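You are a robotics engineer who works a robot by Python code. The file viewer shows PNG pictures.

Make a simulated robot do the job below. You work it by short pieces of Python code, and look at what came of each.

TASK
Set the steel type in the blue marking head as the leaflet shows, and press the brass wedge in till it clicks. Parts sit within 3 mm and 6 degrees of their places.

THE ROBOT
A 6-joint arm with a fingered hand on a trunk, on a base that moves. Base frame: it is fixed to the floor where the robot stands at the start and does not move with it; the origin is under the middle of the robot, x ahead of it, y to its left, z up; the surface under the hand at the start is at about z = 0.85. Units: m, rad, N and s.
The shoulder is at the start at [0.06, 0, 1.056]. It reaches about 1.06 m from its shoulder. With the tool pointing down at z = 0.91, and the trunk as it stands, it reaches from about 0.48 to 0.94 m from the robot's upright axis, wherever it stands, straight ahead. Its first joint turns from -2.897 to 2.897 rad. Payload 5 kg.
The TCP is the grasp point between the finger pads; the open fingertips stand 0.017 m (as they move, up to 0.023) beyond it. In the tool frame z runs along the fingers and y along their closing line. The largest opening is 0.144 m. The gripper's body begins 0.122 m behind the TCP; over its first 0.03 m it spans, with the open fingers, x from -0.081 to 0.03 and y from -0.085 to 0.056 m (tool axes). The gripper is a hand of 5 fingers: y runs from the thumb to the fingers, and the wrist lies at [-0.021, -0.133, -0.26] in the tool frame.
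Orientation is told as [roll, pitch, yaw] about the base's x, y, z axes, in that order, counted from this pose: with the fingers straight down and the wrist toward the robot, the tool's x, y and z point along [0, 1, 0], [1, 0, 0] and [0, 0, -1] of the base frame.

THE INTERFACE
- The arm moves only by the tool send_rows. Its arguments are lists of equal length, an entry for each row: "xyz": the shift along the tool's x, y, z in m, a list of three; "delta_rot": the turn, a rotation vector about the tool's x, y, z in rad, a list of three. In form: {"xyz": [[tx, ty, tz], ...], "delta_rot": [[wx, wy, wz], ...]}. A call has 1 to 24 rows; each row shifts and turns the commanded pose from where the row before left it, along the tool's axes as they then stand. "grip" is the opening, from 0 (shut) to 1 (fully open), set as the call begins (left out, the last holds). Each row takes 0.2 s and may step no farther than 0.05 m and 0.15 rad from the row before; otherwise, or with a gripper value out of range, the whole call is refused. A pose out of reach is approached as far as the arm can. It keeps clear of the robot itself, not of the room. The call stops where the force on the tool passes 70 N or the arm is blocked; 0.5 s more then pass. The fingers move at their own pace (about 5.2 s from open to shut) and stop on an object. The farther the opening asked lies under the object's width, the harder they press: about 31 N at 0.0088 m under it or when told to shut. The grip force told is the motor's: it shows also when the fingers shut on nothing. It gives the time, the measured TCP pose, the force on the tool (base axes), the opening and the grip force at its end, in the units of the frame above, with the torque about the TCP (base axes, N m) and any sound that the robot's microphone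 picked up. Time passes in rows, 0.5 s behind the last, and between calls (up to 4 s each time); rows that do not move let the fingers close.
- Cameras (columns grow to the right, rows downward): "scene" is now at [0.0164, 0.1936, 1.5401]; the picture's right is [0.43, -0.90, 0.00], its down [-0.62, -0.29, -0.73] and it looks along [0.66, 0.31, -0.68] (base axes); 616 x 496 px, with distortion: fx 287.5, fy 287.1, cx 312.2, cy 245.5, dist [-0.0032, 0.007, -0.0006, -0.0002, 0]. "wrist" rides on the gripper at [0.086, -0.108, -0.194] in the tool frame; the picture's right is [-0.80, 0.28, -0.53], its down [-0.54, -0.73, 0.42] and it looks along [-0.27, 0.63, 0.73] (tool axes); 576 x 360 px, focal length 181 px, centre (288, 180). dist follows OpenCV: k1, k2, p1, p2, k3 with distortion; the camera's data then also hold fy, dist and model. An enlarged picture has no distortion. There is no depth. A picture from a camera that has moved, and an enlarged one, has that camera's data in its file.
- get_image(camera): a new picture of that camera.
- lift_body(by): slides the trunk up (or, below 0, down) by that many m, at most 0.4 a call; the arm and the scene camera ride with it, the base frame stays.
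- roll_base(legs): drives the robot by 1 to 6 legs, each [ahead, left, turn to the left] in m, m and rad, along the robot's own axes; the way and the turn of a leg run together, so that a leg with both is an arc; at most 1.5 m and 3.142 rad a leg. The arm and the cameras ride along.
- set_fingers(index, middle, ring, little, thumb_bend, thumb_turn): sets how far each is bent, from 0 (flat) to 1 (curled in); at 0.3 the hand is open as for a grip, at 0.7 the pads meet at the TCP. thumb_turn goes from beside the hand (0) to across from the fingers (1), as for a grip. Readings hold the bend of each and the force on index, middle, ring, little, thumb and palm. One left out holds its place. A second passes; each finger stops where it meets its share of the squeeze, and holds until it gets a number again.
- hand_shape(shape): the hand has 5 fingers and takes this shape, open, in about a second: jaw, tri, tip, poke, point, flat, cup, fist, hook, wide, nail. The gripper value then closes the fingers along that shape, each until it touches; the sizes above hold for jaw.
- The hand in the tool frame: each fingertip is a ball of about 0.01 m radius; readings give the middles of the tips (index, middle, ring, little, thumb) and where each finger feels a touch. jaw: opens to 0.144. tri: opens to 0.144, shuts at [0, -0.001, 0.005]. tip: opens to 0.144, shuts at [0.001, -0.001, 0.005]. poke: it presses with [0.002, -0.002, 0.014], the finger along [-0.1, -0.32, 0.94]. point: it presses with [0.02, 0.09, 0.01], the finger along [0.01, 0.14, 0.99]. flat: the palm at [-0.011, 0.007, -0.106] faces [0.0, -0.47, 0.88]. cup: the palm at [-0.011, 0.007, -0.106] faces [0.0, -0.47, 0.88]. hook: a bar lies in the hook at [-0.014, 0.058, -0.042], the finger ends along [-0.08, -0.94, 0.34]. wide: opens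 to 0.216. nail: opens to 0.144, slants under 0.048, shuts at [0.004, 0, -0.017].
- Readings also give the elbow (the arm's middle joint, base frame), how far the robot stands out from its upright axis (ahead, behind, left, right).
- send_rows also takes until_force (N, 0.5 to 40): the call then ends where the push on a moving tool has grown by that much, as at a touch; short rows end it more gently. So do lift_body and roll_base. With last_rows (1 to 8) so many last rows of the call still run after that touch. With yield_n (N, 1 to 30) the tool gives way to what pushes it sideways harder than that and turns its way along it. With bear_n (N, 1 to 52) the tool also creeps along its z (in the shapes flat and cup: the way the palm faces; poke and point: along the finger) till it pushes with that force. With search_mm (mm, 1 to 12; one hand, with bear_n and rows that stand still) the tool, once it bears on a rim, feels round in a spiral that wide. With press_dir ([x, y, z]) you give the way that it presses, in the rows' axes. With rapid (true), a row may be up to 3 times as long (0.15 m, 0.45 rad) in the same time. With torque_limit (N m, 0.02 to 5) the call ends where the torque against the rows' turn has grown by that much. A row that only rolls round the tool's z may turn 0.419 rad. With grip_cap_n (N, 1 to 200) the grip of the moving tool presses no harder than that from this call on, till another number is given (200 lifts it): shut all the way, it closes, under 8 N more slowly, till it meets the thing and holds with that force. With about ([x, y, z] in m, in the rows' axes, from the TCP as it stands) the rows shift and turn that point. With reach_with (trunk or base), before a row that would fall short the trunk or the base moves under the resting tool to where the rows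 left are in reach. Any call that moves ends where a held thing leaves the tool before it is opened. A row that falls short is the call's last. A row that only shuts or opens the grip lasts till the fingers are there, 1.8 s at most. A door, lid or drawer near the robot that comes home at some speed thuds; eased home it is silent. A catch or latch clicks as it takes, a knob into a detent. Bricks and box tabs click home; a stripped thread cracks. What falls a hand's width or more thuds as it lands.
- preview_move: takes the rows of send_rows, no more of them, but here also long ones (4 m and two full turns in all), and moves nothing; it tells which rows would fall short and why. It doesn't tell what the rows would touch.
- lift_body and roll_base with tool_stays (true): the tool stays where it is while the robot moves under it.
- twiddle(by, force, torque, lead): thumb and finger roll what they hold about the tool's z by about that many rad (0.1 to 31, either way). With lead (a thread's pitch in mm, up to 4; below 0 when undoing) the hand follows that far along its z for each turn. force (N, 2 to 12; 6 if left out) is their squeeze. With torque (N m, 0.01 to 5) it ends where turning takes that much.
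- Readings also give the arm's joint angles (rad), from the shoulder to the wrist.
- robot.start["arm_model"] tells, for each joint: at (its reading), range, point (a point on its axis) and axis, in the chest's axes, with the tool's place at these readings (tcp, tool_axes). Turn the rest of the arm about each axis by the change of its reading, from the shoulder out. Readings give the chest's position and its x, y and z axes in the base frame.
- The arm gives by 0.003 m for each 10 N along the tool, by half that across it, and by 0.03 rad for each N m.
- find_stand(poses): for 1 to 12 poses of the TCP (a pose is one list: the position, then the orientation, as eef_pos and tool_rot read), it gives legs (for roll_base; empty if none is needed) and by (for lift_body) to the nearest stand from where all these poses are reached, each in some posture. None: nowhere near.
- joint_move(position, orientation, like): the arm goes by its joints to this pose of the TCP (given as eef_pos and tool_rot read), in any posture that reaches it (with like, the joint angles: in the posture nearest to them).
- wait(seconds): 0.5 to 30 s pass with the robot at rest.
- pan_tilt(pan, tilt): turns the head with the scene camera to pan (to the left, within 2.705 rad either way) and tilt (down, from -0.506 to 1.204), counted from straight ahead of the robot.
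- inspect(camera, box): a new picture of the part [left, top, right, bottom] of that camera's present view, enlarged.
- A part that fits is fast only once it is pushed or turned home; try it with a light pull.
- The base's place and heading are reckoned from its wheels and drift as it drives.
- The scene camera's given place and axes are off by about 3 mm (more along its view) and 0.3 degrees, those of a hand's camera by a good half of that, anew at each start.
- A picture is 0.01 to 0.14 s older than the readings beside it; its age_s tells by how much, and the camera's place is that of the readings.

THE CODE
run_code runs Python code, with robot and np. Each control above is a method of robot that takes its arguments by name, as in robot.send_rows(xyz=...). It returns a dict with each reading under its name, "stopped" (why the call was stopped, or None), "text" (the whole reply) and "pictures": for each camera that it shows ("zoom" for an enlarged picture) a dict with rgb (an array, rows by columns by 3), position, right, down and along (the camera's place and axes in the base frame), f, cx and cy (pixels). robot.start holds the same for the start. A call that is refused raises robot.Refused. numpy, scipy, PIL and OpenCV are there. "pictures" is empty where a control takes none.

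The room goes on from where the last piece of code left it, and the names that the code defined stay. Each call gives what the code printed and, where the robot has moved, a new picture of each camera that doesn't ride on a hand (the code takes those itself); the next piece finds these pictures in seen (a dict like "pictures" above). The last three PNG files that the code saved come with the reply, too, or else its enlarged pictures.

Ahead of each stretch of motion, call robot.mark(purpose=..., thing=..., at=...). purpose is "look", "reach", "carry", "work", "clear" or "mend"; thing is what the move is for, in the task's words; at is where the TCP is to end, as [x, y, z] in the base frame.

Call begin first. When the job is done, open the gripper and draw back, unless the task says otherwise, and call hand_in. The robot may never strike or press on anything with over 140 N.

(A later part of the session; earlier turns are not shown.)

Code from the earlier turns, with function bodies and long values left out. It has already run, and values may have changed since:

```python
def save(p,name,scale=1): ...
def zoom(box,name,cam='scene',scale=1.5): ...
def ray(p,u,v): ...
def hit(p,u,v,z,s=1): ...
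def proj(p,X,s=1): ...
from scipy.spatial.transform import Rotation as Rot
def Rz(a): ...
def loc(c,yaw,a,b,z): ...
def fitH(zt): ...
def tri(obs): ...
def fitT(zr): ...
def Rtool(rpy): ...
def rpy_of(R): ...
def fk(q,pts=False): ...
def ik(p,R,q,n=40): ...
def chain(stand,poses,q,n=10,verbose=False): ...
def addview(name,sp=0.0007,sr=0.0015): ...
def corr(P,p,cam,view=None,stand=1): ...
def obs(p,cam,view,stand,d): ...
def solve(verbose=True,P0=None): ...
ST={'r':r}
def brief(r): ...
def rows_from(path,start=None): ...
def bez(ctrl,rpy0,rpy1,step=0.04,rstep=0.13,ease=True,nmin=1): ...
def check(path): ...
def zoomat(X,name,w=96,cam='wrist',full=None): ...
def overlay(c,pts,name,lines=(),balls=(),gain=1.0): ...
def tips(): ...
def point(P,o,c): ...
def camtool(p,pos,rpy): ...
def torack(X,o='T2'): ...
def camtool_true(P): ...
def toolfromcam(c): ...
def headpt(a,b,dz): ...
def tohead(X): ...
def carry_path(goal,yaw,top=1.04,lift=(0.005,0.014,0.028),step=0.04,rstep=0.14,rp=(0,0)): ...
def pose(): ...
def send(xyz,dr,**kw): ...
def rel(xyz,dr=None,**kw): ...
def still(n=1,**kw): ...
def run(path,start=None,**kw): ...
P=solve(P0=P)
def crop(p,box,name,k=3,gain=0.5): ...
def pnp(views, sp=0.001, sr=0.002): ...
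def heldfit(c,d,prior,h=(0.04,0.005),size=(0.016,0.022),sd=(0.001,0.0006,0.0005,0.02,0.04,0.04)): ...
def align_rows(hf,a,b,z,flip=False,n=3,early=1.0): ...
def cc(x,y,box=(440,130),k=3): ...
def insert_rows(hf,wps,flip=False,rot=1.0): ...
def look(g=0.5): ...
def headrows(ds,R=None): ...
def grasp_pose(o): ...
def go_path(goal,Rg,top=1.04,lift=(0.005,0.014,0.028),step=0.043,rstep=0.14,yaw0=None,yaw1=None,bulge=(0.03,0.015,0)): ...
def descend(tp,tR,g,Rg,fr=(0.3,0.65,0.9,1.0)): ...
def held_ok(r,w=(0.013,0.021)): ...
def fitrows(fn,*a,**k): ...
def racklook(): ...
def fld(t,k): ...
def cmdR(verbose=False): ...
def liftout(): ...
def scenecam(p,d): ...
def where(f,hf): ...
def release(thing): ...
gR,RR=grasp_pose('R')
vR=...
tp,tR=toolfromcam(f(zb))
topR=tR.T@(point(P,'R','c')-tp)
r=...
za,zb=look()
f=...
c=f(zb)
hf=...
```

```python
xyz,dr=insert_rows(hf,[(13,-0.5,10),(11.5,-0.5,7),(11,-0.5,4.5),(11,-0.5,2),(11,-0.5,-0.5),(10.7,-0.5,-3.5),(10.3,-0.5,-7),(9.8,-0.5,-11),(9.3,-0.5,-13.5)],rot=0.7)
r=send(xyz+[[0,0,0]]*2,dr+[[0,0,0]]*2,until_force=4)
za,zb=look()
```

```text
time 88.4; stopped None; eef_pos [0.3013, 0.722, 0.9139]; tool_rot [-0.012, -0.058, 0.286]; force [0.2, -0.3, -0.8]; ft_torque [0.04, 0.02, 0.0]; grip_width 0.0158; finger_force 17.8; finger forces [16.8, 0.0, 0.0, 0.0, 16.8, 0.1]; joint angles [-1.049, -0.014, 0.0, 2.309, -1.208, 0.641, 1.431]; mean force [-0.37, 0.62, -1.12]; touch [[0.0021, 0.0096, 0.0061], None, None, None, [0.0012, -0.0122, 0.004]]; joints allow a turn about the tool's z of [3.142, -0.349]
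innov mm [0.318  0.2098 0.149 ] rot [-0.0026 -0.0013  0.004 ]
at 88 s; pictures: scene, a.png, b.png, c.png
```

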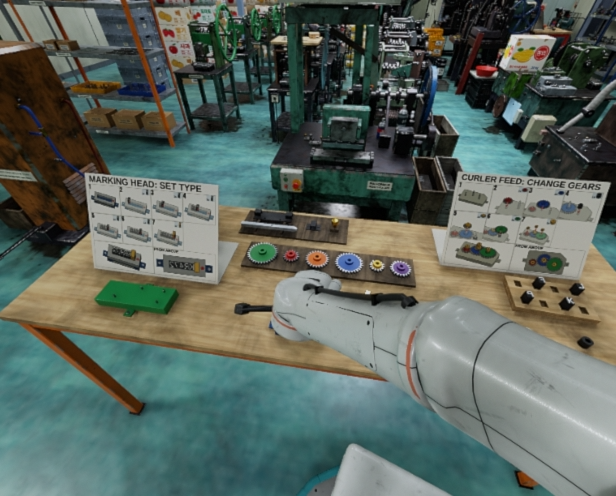

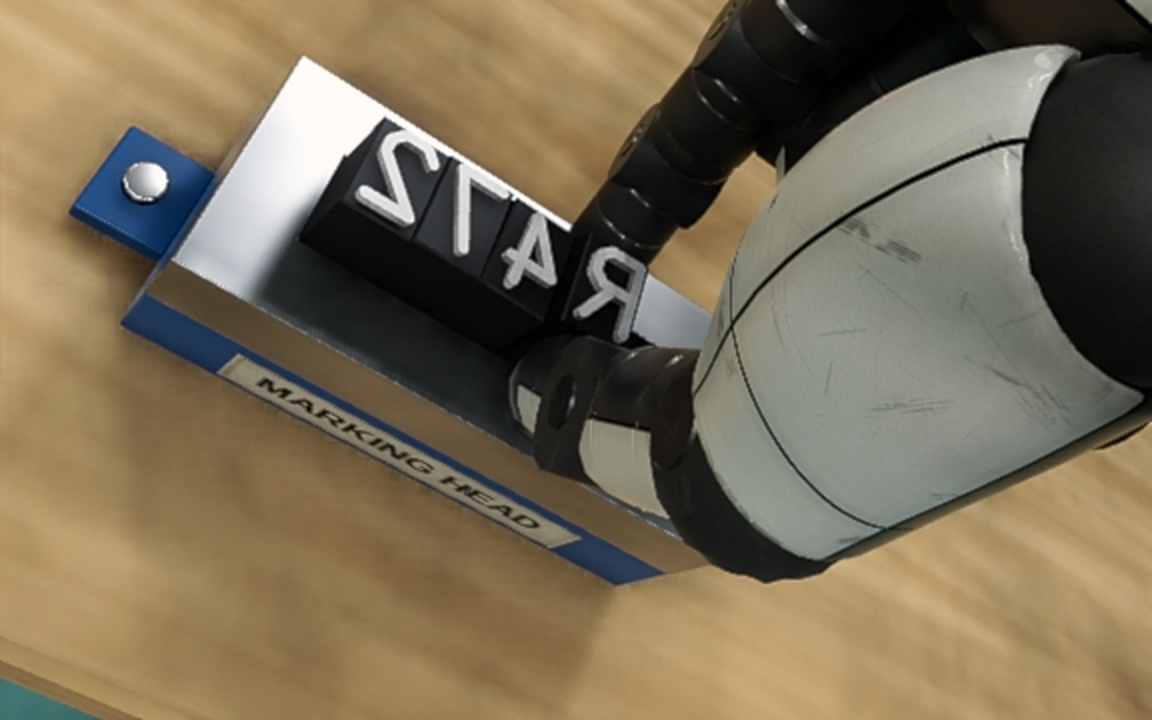

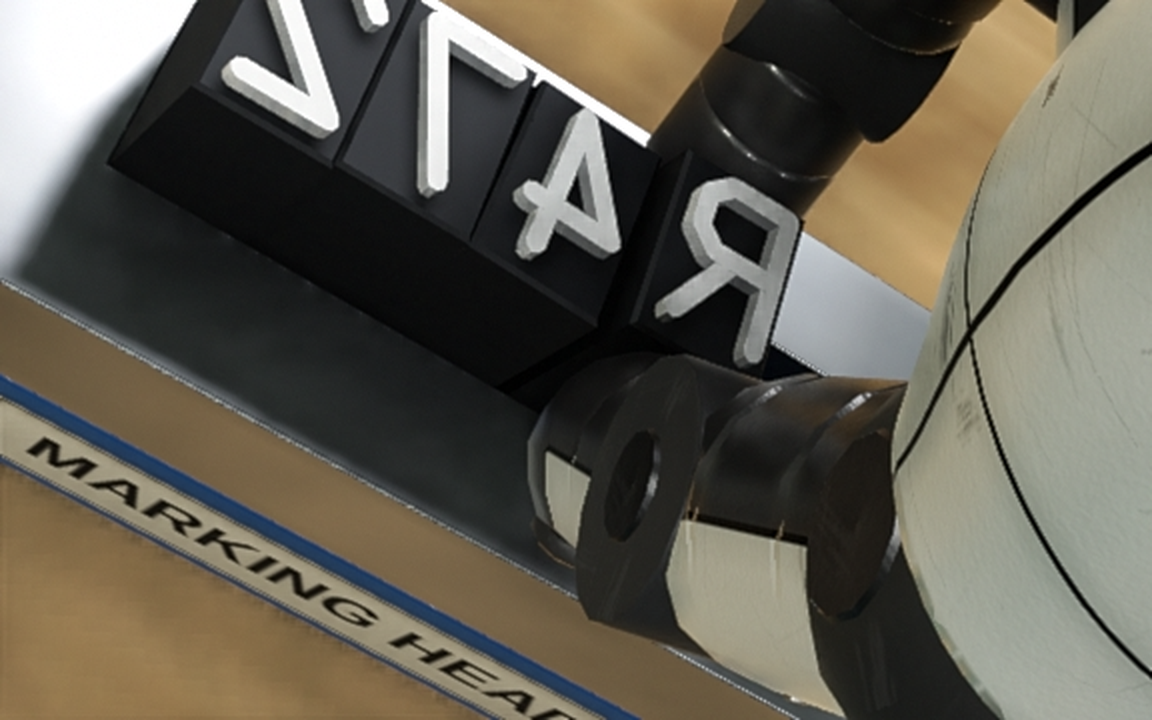

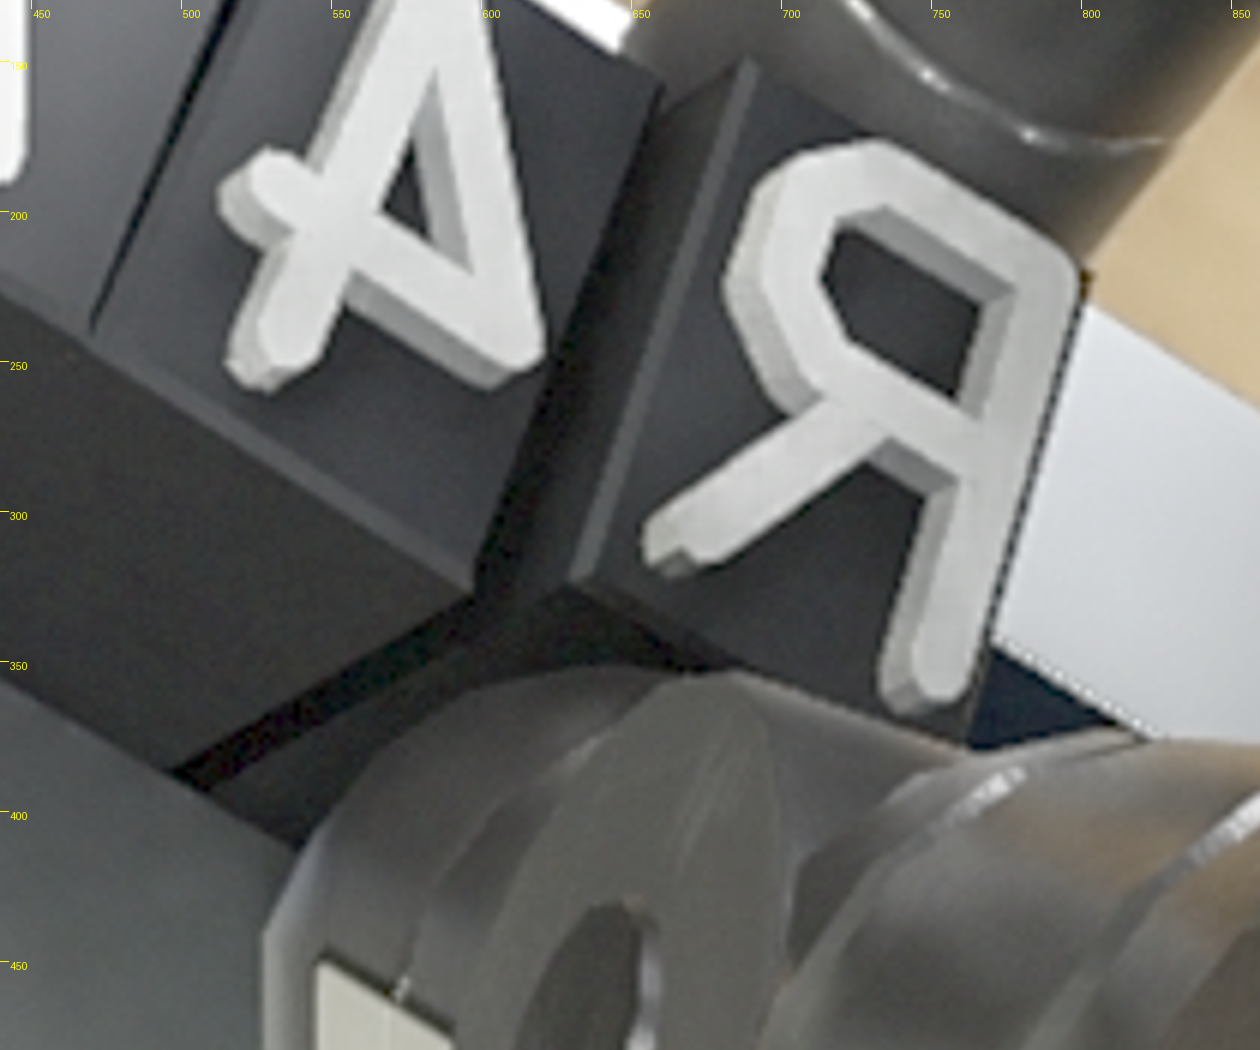

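```python
f=pnp([(za,{'head.bl':(303,55),'head.fl':(171,258),'headfoot.fl':(120,323),'headfoot.fr':(616,586),'slot.bl':(345,154),'slot.fl':(297,238)})])
t,b=where(f,hf)
def seat(t,b,target):
    da=target-(t[0]+b[0])/2; print(da); da=float(np.clip(da,-3.5,0))
    return rel(headrows([(da*0.45,0,-0.5),(da*0.45,0,-0.5),(da*0.1,0,-0.8),(0,0,-0.8),(0,0,-1),(0,0,-1),(0,0,-1),(0,0,-1),(0,0,-1)]),until_force=3.5)
r=seat(t,b,6.9)
za,zb=look()
```

```text
pnp [ 0.0517 -0.2864  0.4128 -0.9445 -0.1509  1.4306] max 1.5
top [ 9.3254 -0.1661 25.2387] bot [  9.375   -0.4011 -13.0425]
-2.4502136750624803
time 90.3; stopped stopped in row 7: the force on the tool changed by as much as was asked; the commanded pose now lies on the row's line, as far along as the tool got; eef_pos [0.3001, 0.7232, 0.9104]; tool_rot [-0.012, -0.058, 0.284]; force [0.1, -0.3, -1.1]; ft_torque [0.01, 0.02, 0.0]; grip_width 0.0158; finger_force 18.0; finger forces [16.9, 0.0, 0.1, 0.1, 17.6, 0.0]; joint angles [-1.052, -0.003, 0.0, 2.307, -1.216, 0.639, 1.449]; touch [[0.0007, 0.0103, 0.0053], None, None, None, [0.0013, -0.0133, 0.0045]]; joints allow a turn about the tool's z of [3.142, -0.349]; stopped in row 7 the force on the tool changed by as much as was asked; the commanded pose now lies on the row's line, as far along as the tool got
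innov mm [-0.3582 -1.0534  4.168 ] rot [-0.0009 -0.0005 -0.0006]
at 90 s; pictures: scene, a.png, b.png, c.png
```

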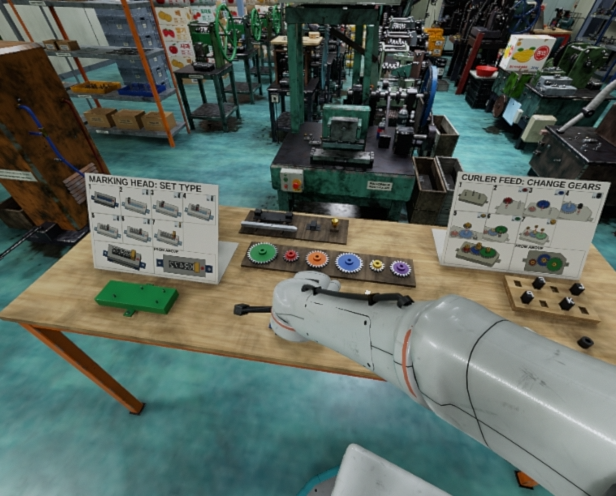

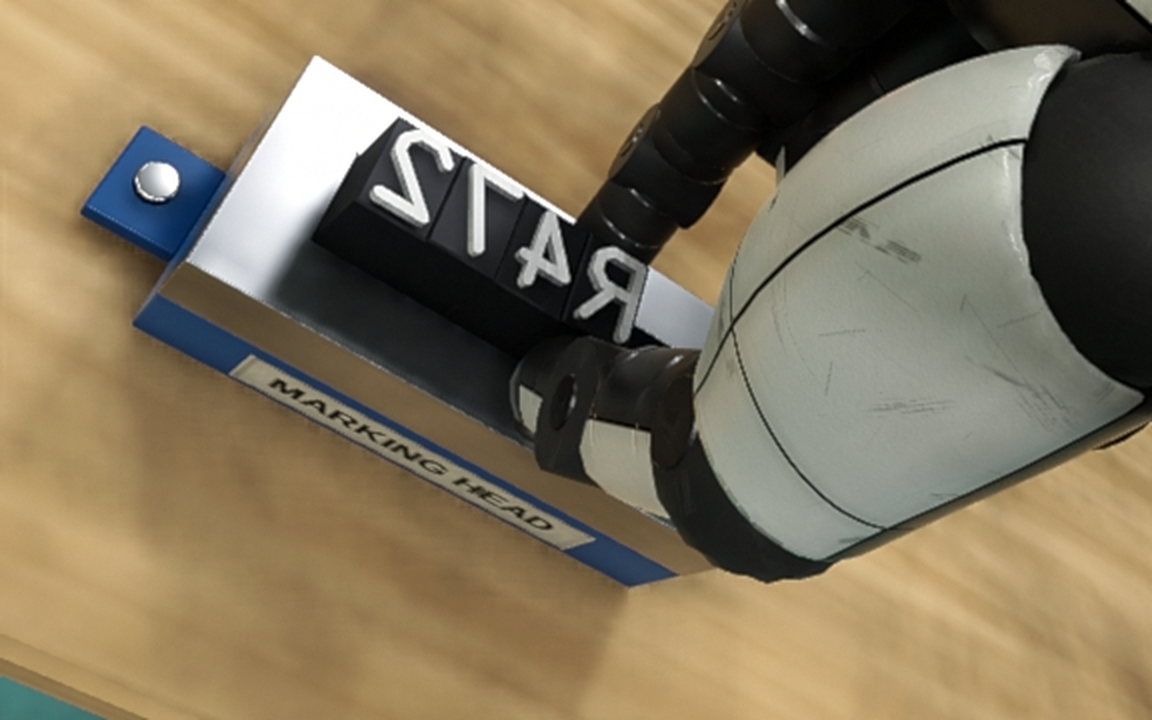

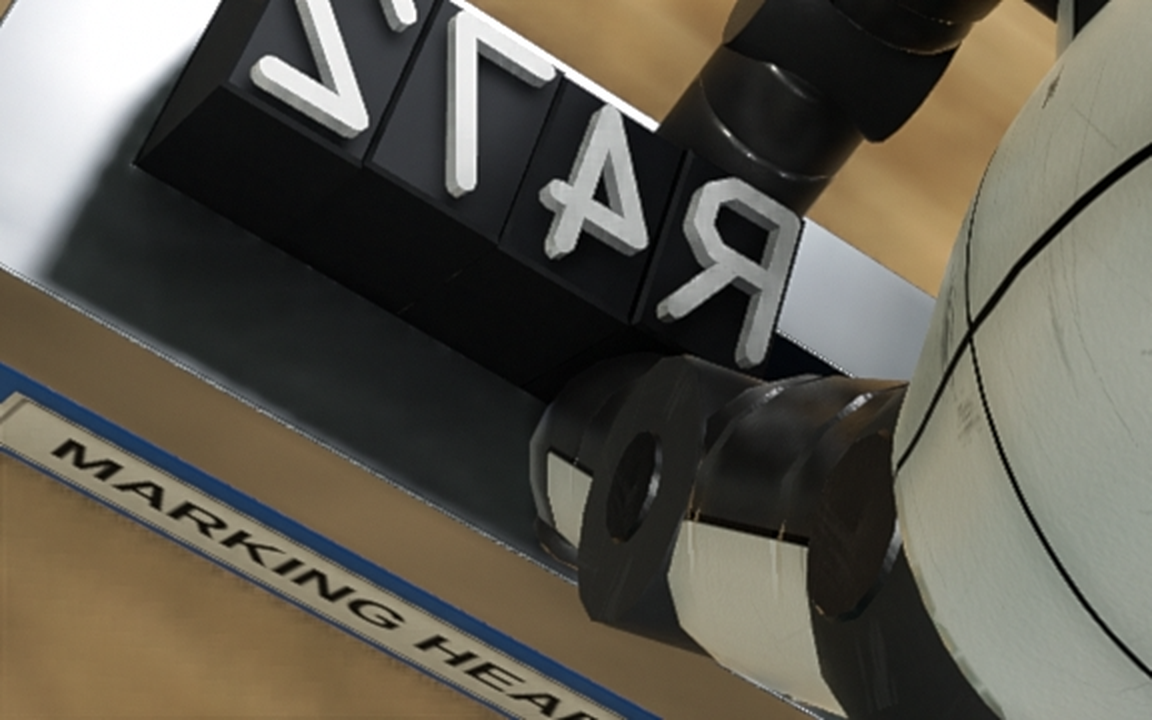

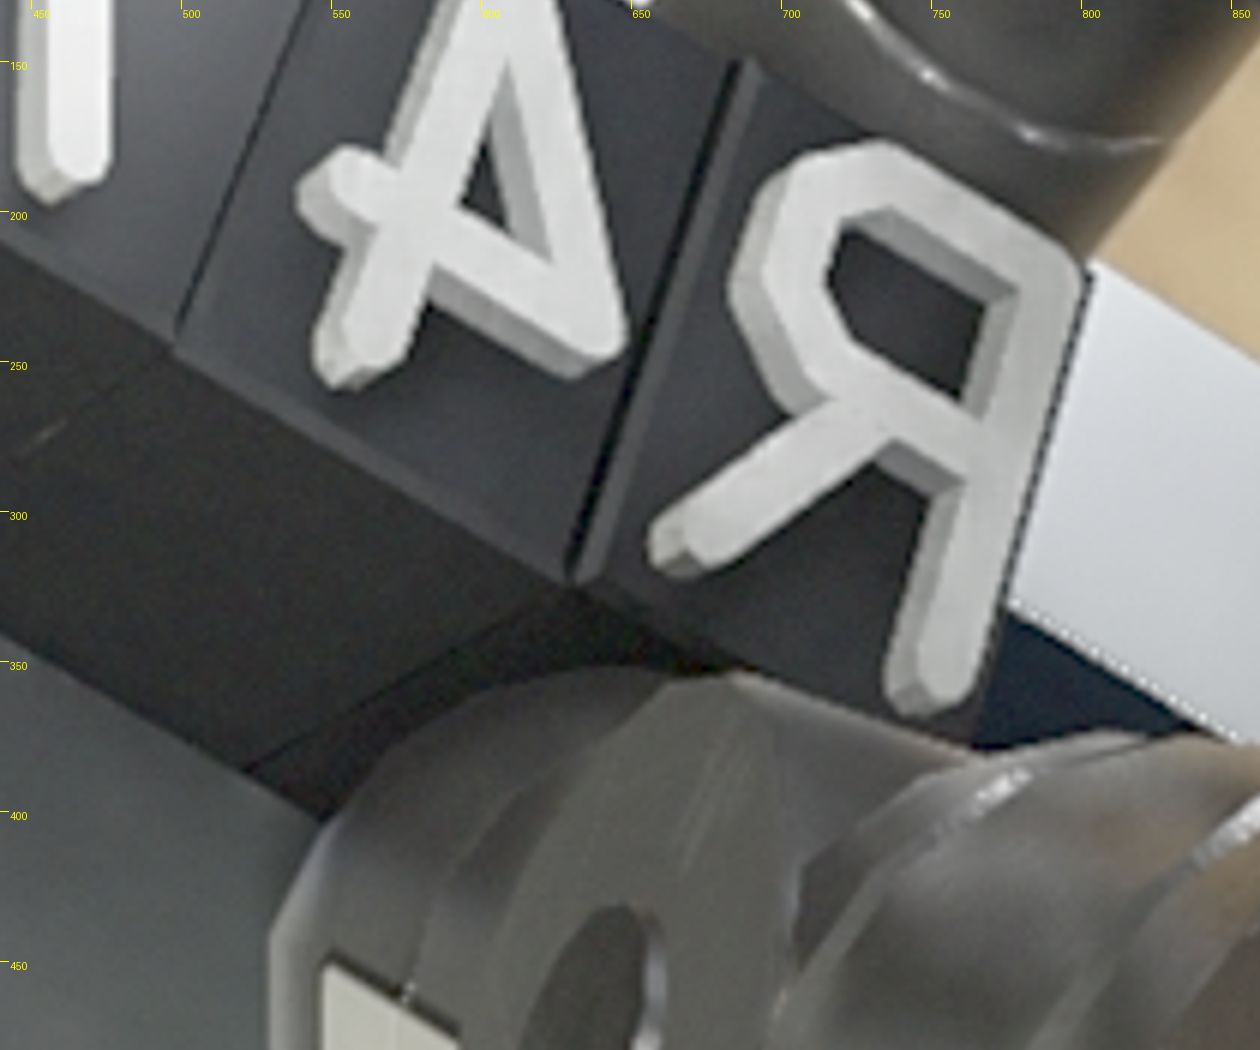

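```python
r=release('steel type R')
TILT=Rot.from_rotvec([-0.048,0,0]).as_matrix()
gK,RK=grasp_pose('K')
ST['R']=cmdR()
path=fitrows(go_path,gK+[-0.0015,-0.0005,0.035],RK,lift=(),top=1.03); check(path)
if r['grip_width']>0.03:
    robot.mark(purpose='reach',thing='steel type K',at=gK.tolist())
    r=run(path)
za,zb,sH=racklook()
```

```text
time 92.4; stopped None; eef_pos [0.3008, 0.7248, 0.941]; tool_rot [-0.012, -0.058, 0.286]; force [0.4, -0.8, -0.4]; ft_torque [0.03, 0.02, 0.02]; grip_width 0.0373; finger_force 0.1; finger forces [0.0, 0.1, 0.0, 0.0, 0.1, 0.0]; joint angles [-1.054, -0.058, 0.0, 2.278, -1.126, 0.695, 1.307]; joints allow a turn about the tool's z of [3.142, -0.349]
innov mm [0.7 1.6 0.6] rot [-0.    -0.     0.002]
rows 22 err 0.0000 minsv 0.050 maxdq 0.23 margin 0.27 end [ 0.5081  0.6095  0.      1.3938  0.4903  0.8338 -1.3954]
time 98.0; stopped None; eef_pos [0.6652, 0.0934, 0.9336]; tool_rot [-0.001, -0.052, 0.227]; force [0.6, 0.3, 0.3]; ft_torque [-0.03, 0.0, 0.02]; grip_width 0.0373; finger_force 0.1; finger forces [0.1, 0.1, 0.0, 0.0, 0.0, 0.1]; joint angles [0.506, 0.604, 0.0, 1.401, 0.497, 0.829, -1.401]; joints allow a turn about the tool's z of [0.349, -0.873]
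innov mm [1.5933 1.7054 0.0178] rot [-0.0001 -0.0041  0.0037]
at 98 s; pictures: scene, a.png, b.png, c.png
```

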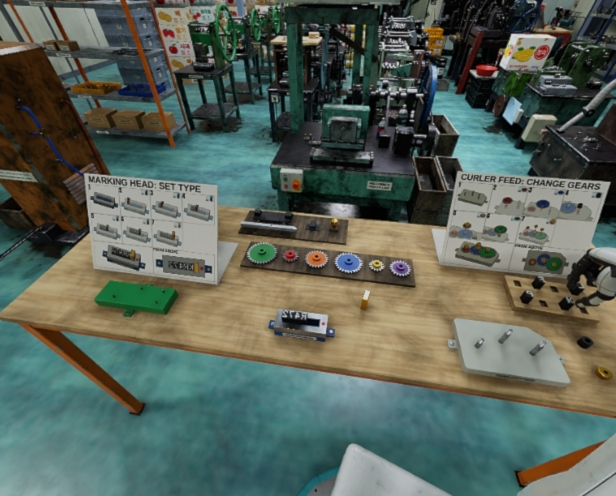

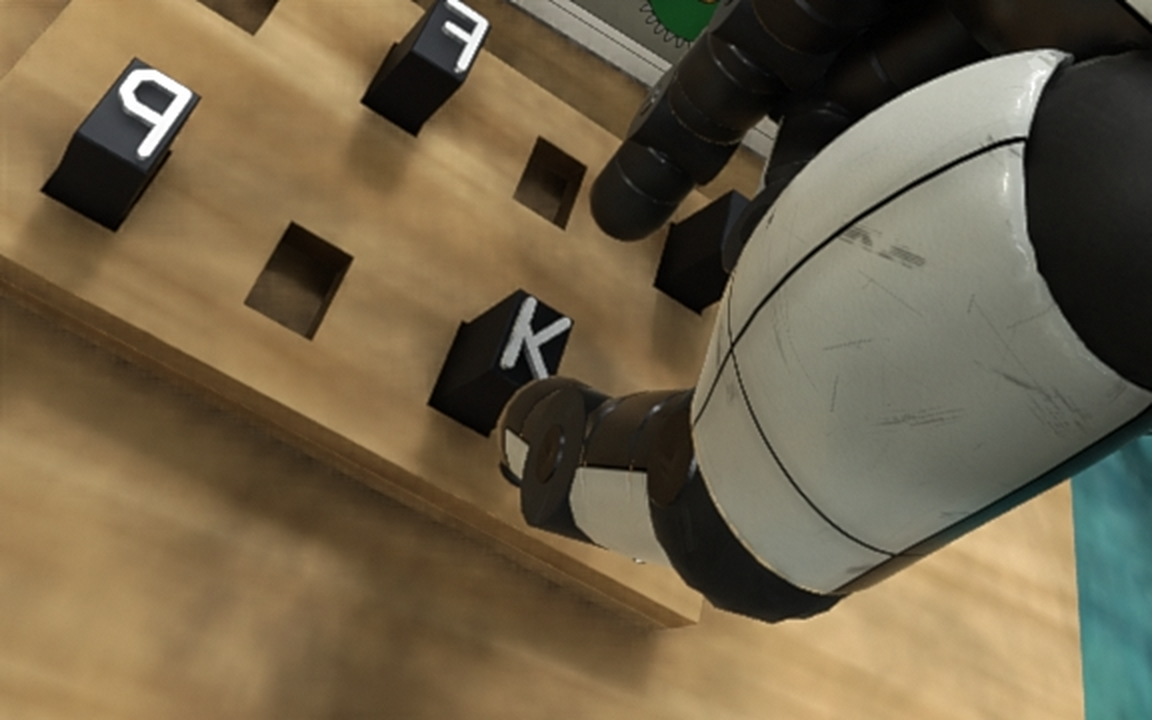

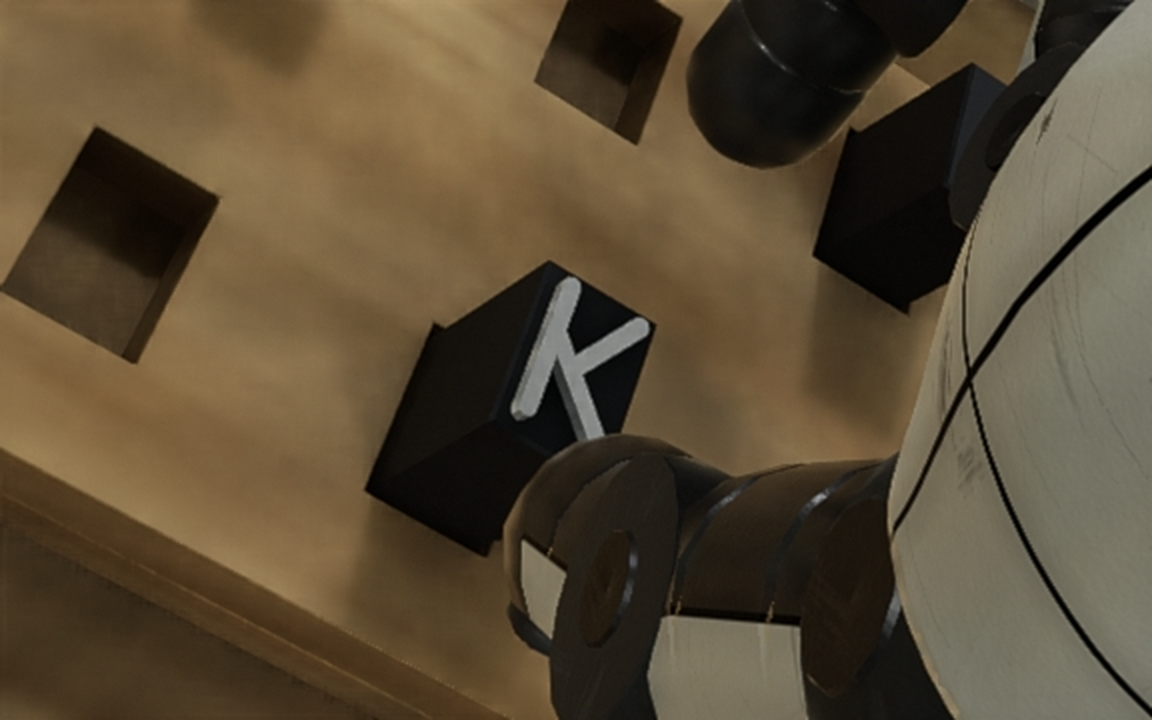

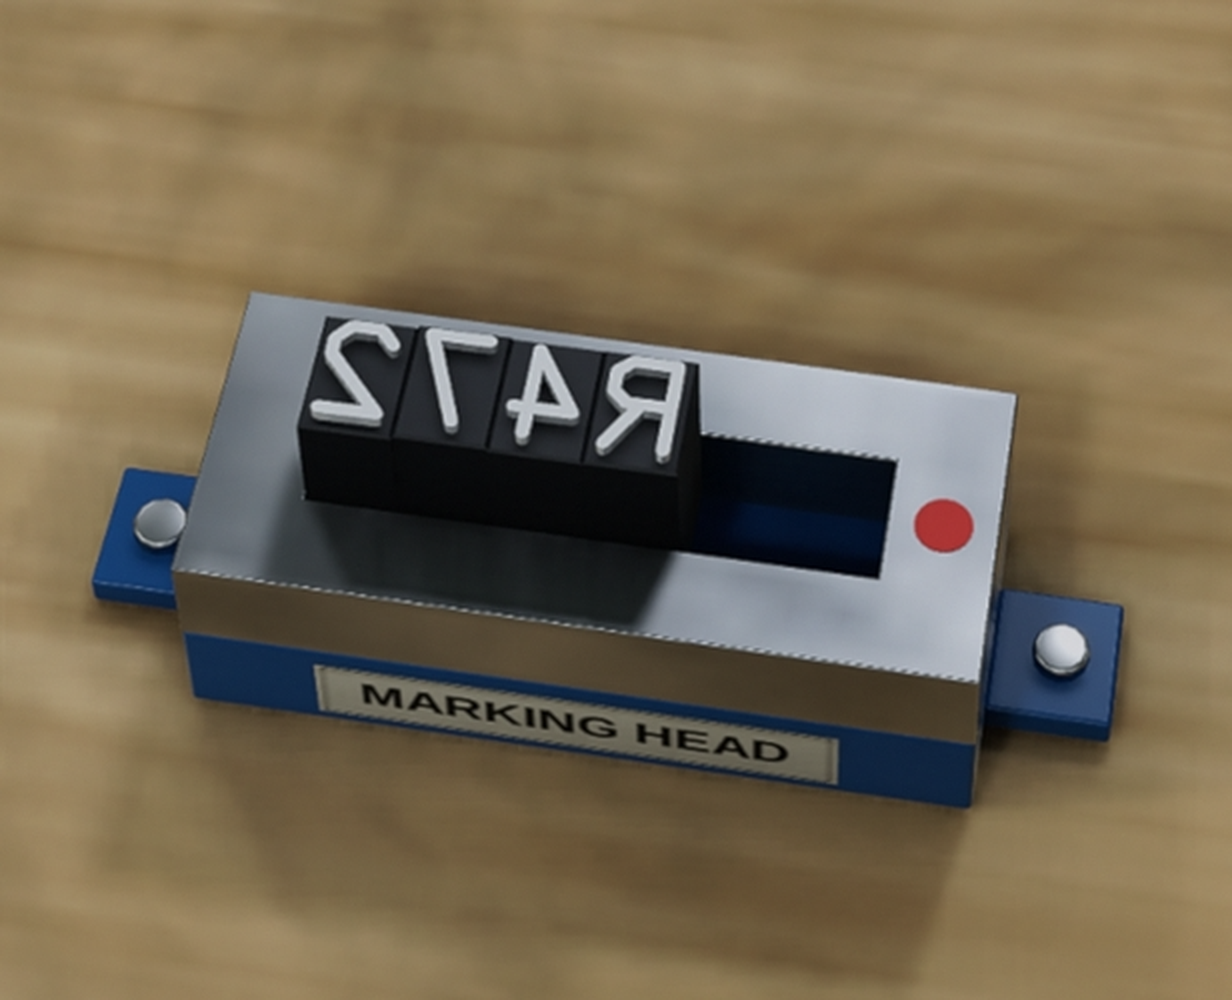

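```python
vK=[(zb,{'K.bl':(550,259),'K.br':(657,324),'K.fl':(490,420),'holeK.fl':(363,490),'holeK.fr':(487,557),'holeT2.bl':(96,125),'holeT2.br':(220,197),'holeT2.fr':(135,365),'holeT4.fl':(533,81),'holeT4.fr':(637,147),'holeT4.br':(684,17),'holeL.fl':(811,255),'holeL.fr':(908,315),'L.bl':(972,63)}),
 (za,{'P.bl':(134,56),'P.br':(202,97),'holeP.fl':(39,190),'holeP.fr':(115,232),'holeF.fl':(359,101),'holeF.fr':(416,137)})]
f=pnp(vK); tp,tR=toolfromcam(f(zb)); print(tp,rpy_of(tR),pose()[0],gK)
r=descend(tp,cmdR(),gK,RK)
za,zb=look()
```

```text
pnp [ 1.2063  0.8901 -0.2909  0.0553 -1.123   1.9016] max 4.4
[0.6651 0.0931 0.9325] [-0.0033 -0.0506  0.226 ] [0.6651 0.0933 0.9336] [0.6651 0.0922 0.8986]
time 99.1; stopped None; eef_pos [0.6646, 0.0919, 0.8988]; tool_rot [-0.001, -0.052, 0.227]; force [-0.5, -0.1, -0.3]; ft_torque [0.02, -0.03, 0.0]; grip_width 0.0373; finger_force 0.1; finger forces [0.0, 0.1, 0.1, 0.0, 0.1, 0.0]; joint angles [0.51, 0.642, 0.0, 1.426, 0.565, 0.775, -1.456]; joints allow a turn about the tool's z of [0.349, -1.047]
innov mm [-0.5929 -0.4052 -0.9288] rot [ 0.     -0.0007  0.0008]
at 99 s; pictures: scene, a.png, b.png, c.png
```

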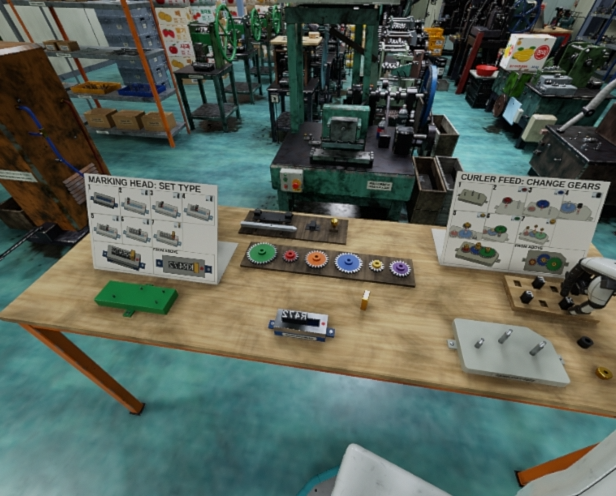

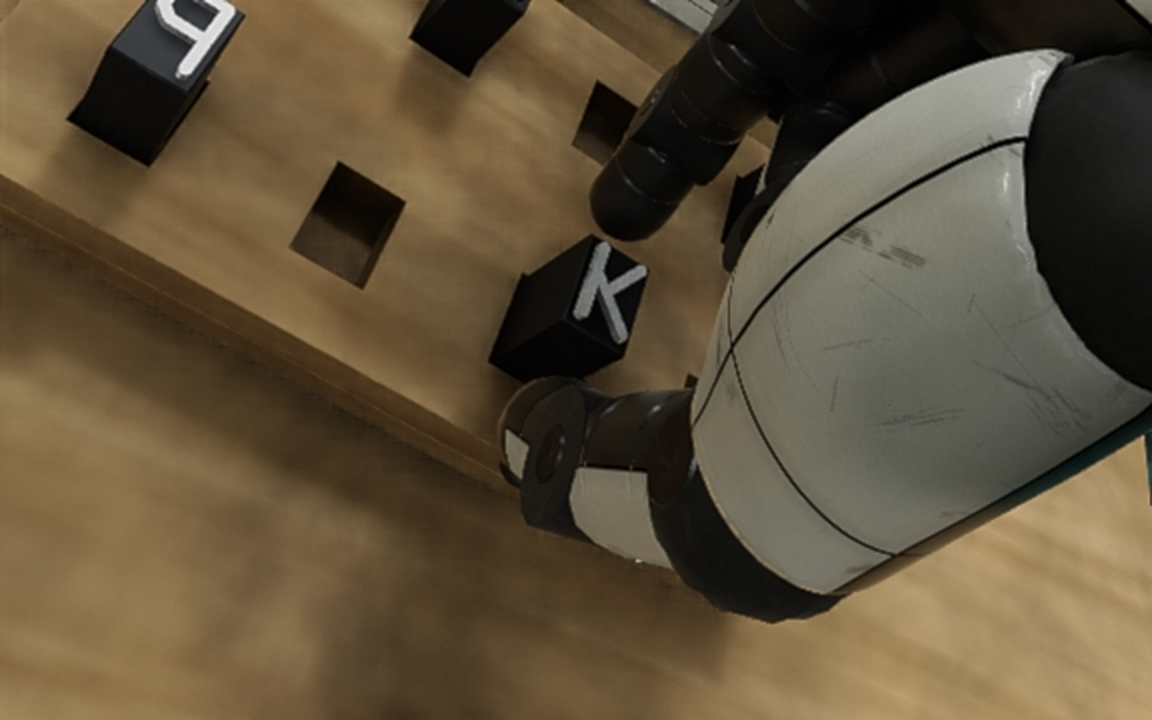

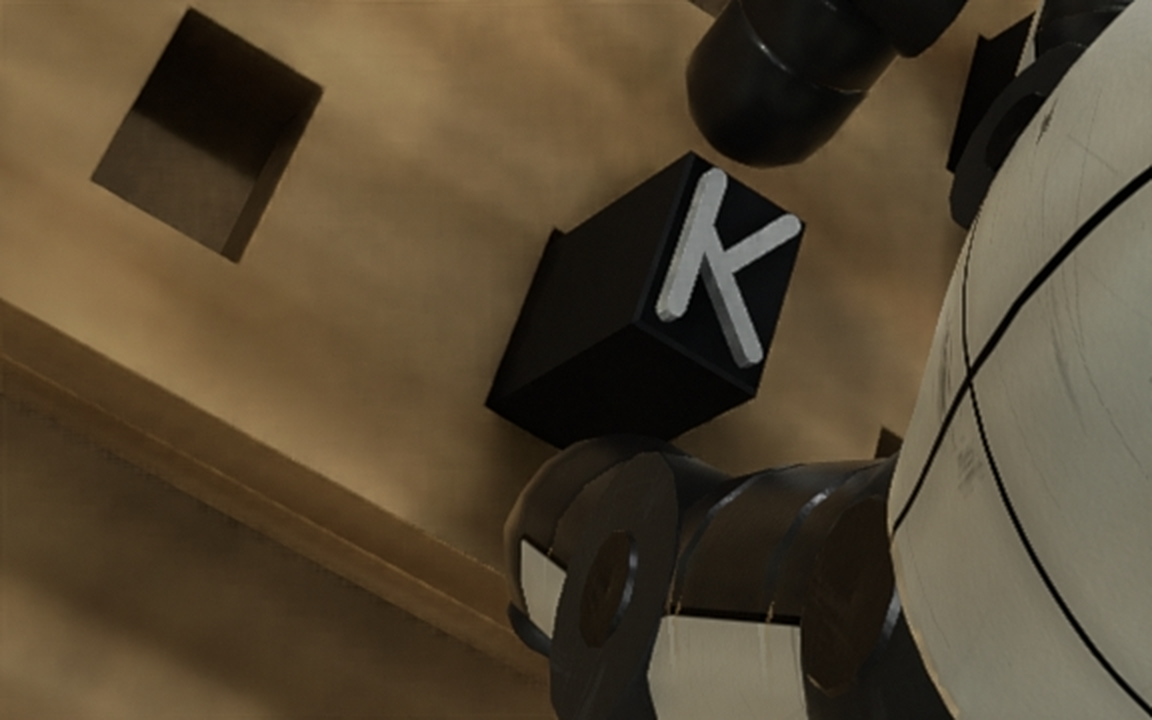

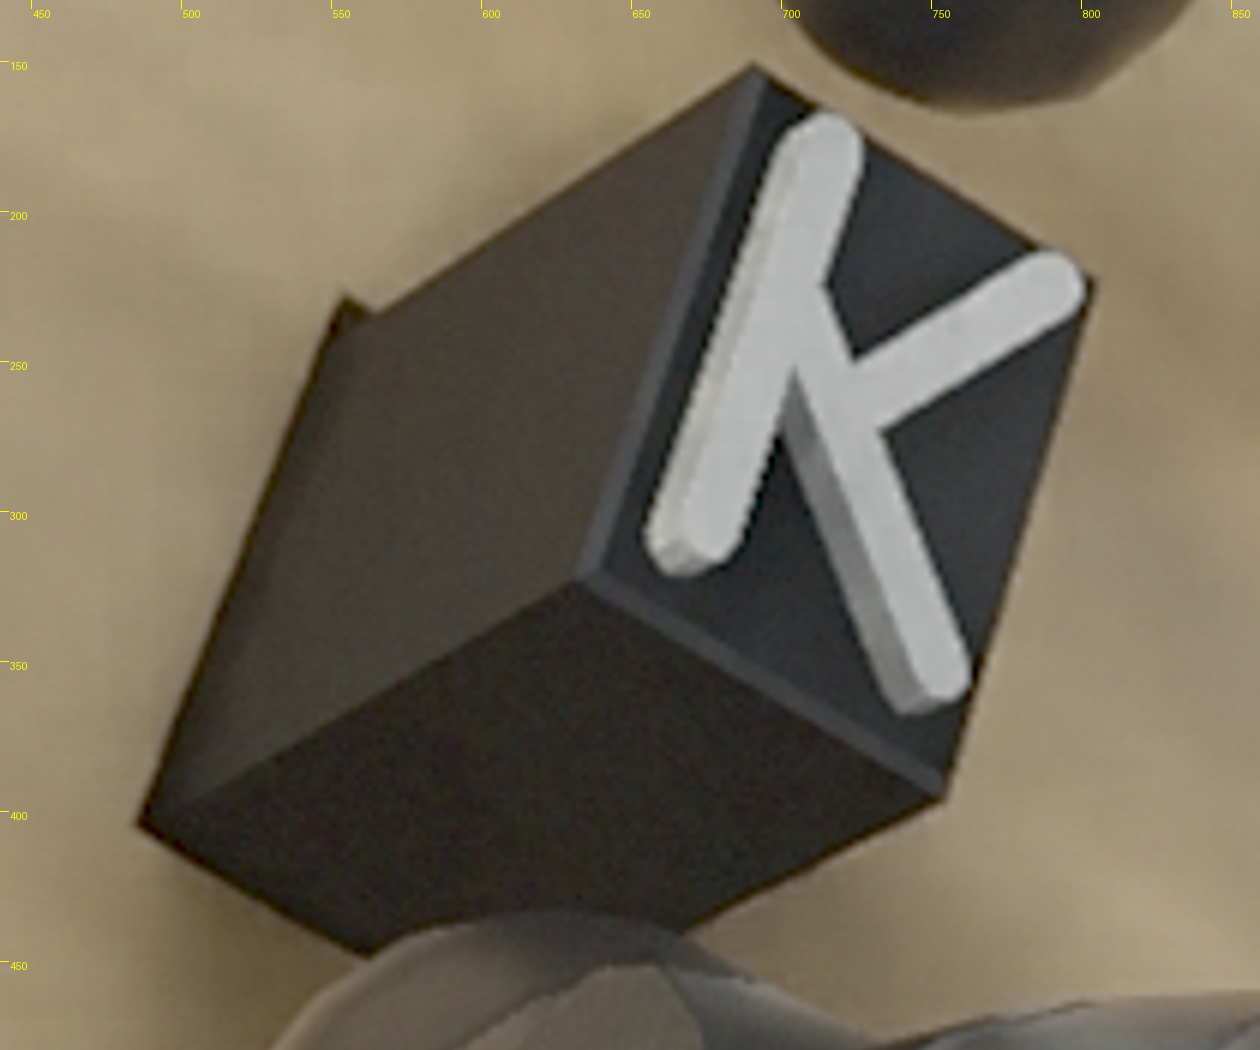

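```python
f=pnp([(zb,{'K.bl':cc(753,61),'K.br':cc(1099,281),'K.fl':cc(576,578),'K.fr':cc(946,801),'holeK.fl':cc(132,825),'holeT2.bl':(189,6),'holeT2.br':(326,87),'holeT2.fl':(89,179),'holeT2.fr':(238,264)}),
 (za,{'holeP.fl':(66,119),'holeP.fr':(149,167),'P.br':(246,15),'holeF.fl':(409,39),'holeF.fr':(469,78),'holeT4.bl':(597,79),'holeT4.fl':(571,144)})])
tp,tR=toolfromcam(f(zb)); topK=tR.T@(point(P,'K','c')-tp); print(topK*1000)
r=still(1,grip=0,grip_cap_n=18)
if held_ok(r):
    robot.mark(purpose='carry',thing='steel type K',at=headpt(0.0232,0,0.02).tolist())
    r=liftout()
if held_ok(r):
    ST['R']=Rz(0.002)@cmdR()
    Rg=Rtool([0,0,P['hyaw']-np.pi])@Rot.from_rotvec([-0.055,-0.008,0]).as_matrix()
    path=fitrows(go_path,headpt(0.0265,-0.0005,0.051),Rg,yaw1=P['hyaw']-np.pi,rstep=0.14,top=1.05,lift=()); check(path)
    xyz,dr=rows_from(path); pv=robot.preview_move(xyz=xyz,delta_rot=dr)['text']; print(pv)
    if pv.startswith('every row'): r=run(path); print(r['fingertips'])
za,zb=look(); sH=zoom([262,290,342,354],'b.png',scale=2)
```

```text
pnp [-0.117   0.8041  0.6699 -1.3394  3.4022  1.7586] max 6.4
[ 0.9589  0.927  -1.1663]
time 100.8; stopped None; eef_pos [0.6647, 0.0921, 0.8991]; tool_rot [-0.001, -0.052, 0.227]; force [0.7, 0.8, -0.6]; ft_torque [-0.01, 0.03, -0.01]; grip_width 0.0184; finger_force 17.9; finger forces [16.6, 0.0, 0.1, 0.0, 16.6, 0.0]; joint angles [0.508, 0.642, 0.0, 1.428, 0.565, 0.775, -1.456]; mean force [0.08, -0.04, 0.06]; touch [[0.0011, 0.0104, 0.0047], None, None, None, [0.0004, -0.0119, 0.0037]]; joints allow a turn about the tool's z of [0.349, -1.047]
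innov mm [-0.1705  0.0151 -0.1237] rot [ 0.     -0.0003  0.0003]
time 101.9; stopped None; eef_pos [0.6647, 0.0913, 0.9284]; tool_rot [-0.001, -0.052, 0.227]; force [0.2, -0.6, -1.0]; ft_torque [0.01, -0.02, 0.0]; grip_width 0.0184; finger_force 17.6; finger forces [16.2, 0.0, 0.1, 0.0, 16.3, 0.0]; joint angles [0.51, 0.613, 0.0, 1.4, 0.506, 0.824, -1.41]; touch [[0.0008, 0.0106, 0.0047], None, None, None, [-0.0002, -0.0117, 0.0036]]; joints allow a turn about the tool's z of [0.349, -0.873]
innov mm [-0.1049 -0.7907  1.2239] rot [ 0.     -0.0002  0.0002]
rows 24 err 0.0001 minsv 0.054 maxdq 0.46 margin 0.24 end [-0.7456  0.6062  0.      1.3792 -0.5058  2.2471  2.7596]
every row is in reach
fingertips at the last pose, as now bent (base frame): [[0.291, 0.699, 0.937], [0.31, 0.717, 1.024], [0.307, 0.74, 1.034], [0.305, 0.757, 1.042], [0.326, 0.71, 0.936]]
time 107.9; stopped None; eef_pos [0.3054, 0.7038, 0.941]; tool_rot [-0.007, -0.053, -2.852]; force [-0.6, 0.4, -1.5]; ft_torque [0.01, -0.01, -0.01]; grip_width 0.0182; finger_force 17.6; finger forces [15.7, 0.0, 0.0, 0.1, 15.7, 0.1]; joint angles [-0.744, 0.597, 0.0, 1.391, -0.503, 2.239, 2.759]; touch [[0.0019, 0.0098, 0.0051], None, None, None, [0.0003, -0.0113, 0.0049]]; joints allow a turn about the tool's z of [0.175, -3.316]
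innov mm [-0.5952 -1.2857 -0.916 ] rot [-0.0004 -0.0022  0.0012]
[[0.0005, 0.0173, 0.004], [-0.0125, -0.0036, -0.0832], [-0.0342, -0.006, -0.0933], [-0.0516, -0.0078, -0.1003], [0.0012, -0.0203, 0.0041]]
at 108 s; pictures: scene, a.png, c.png, b.png
```

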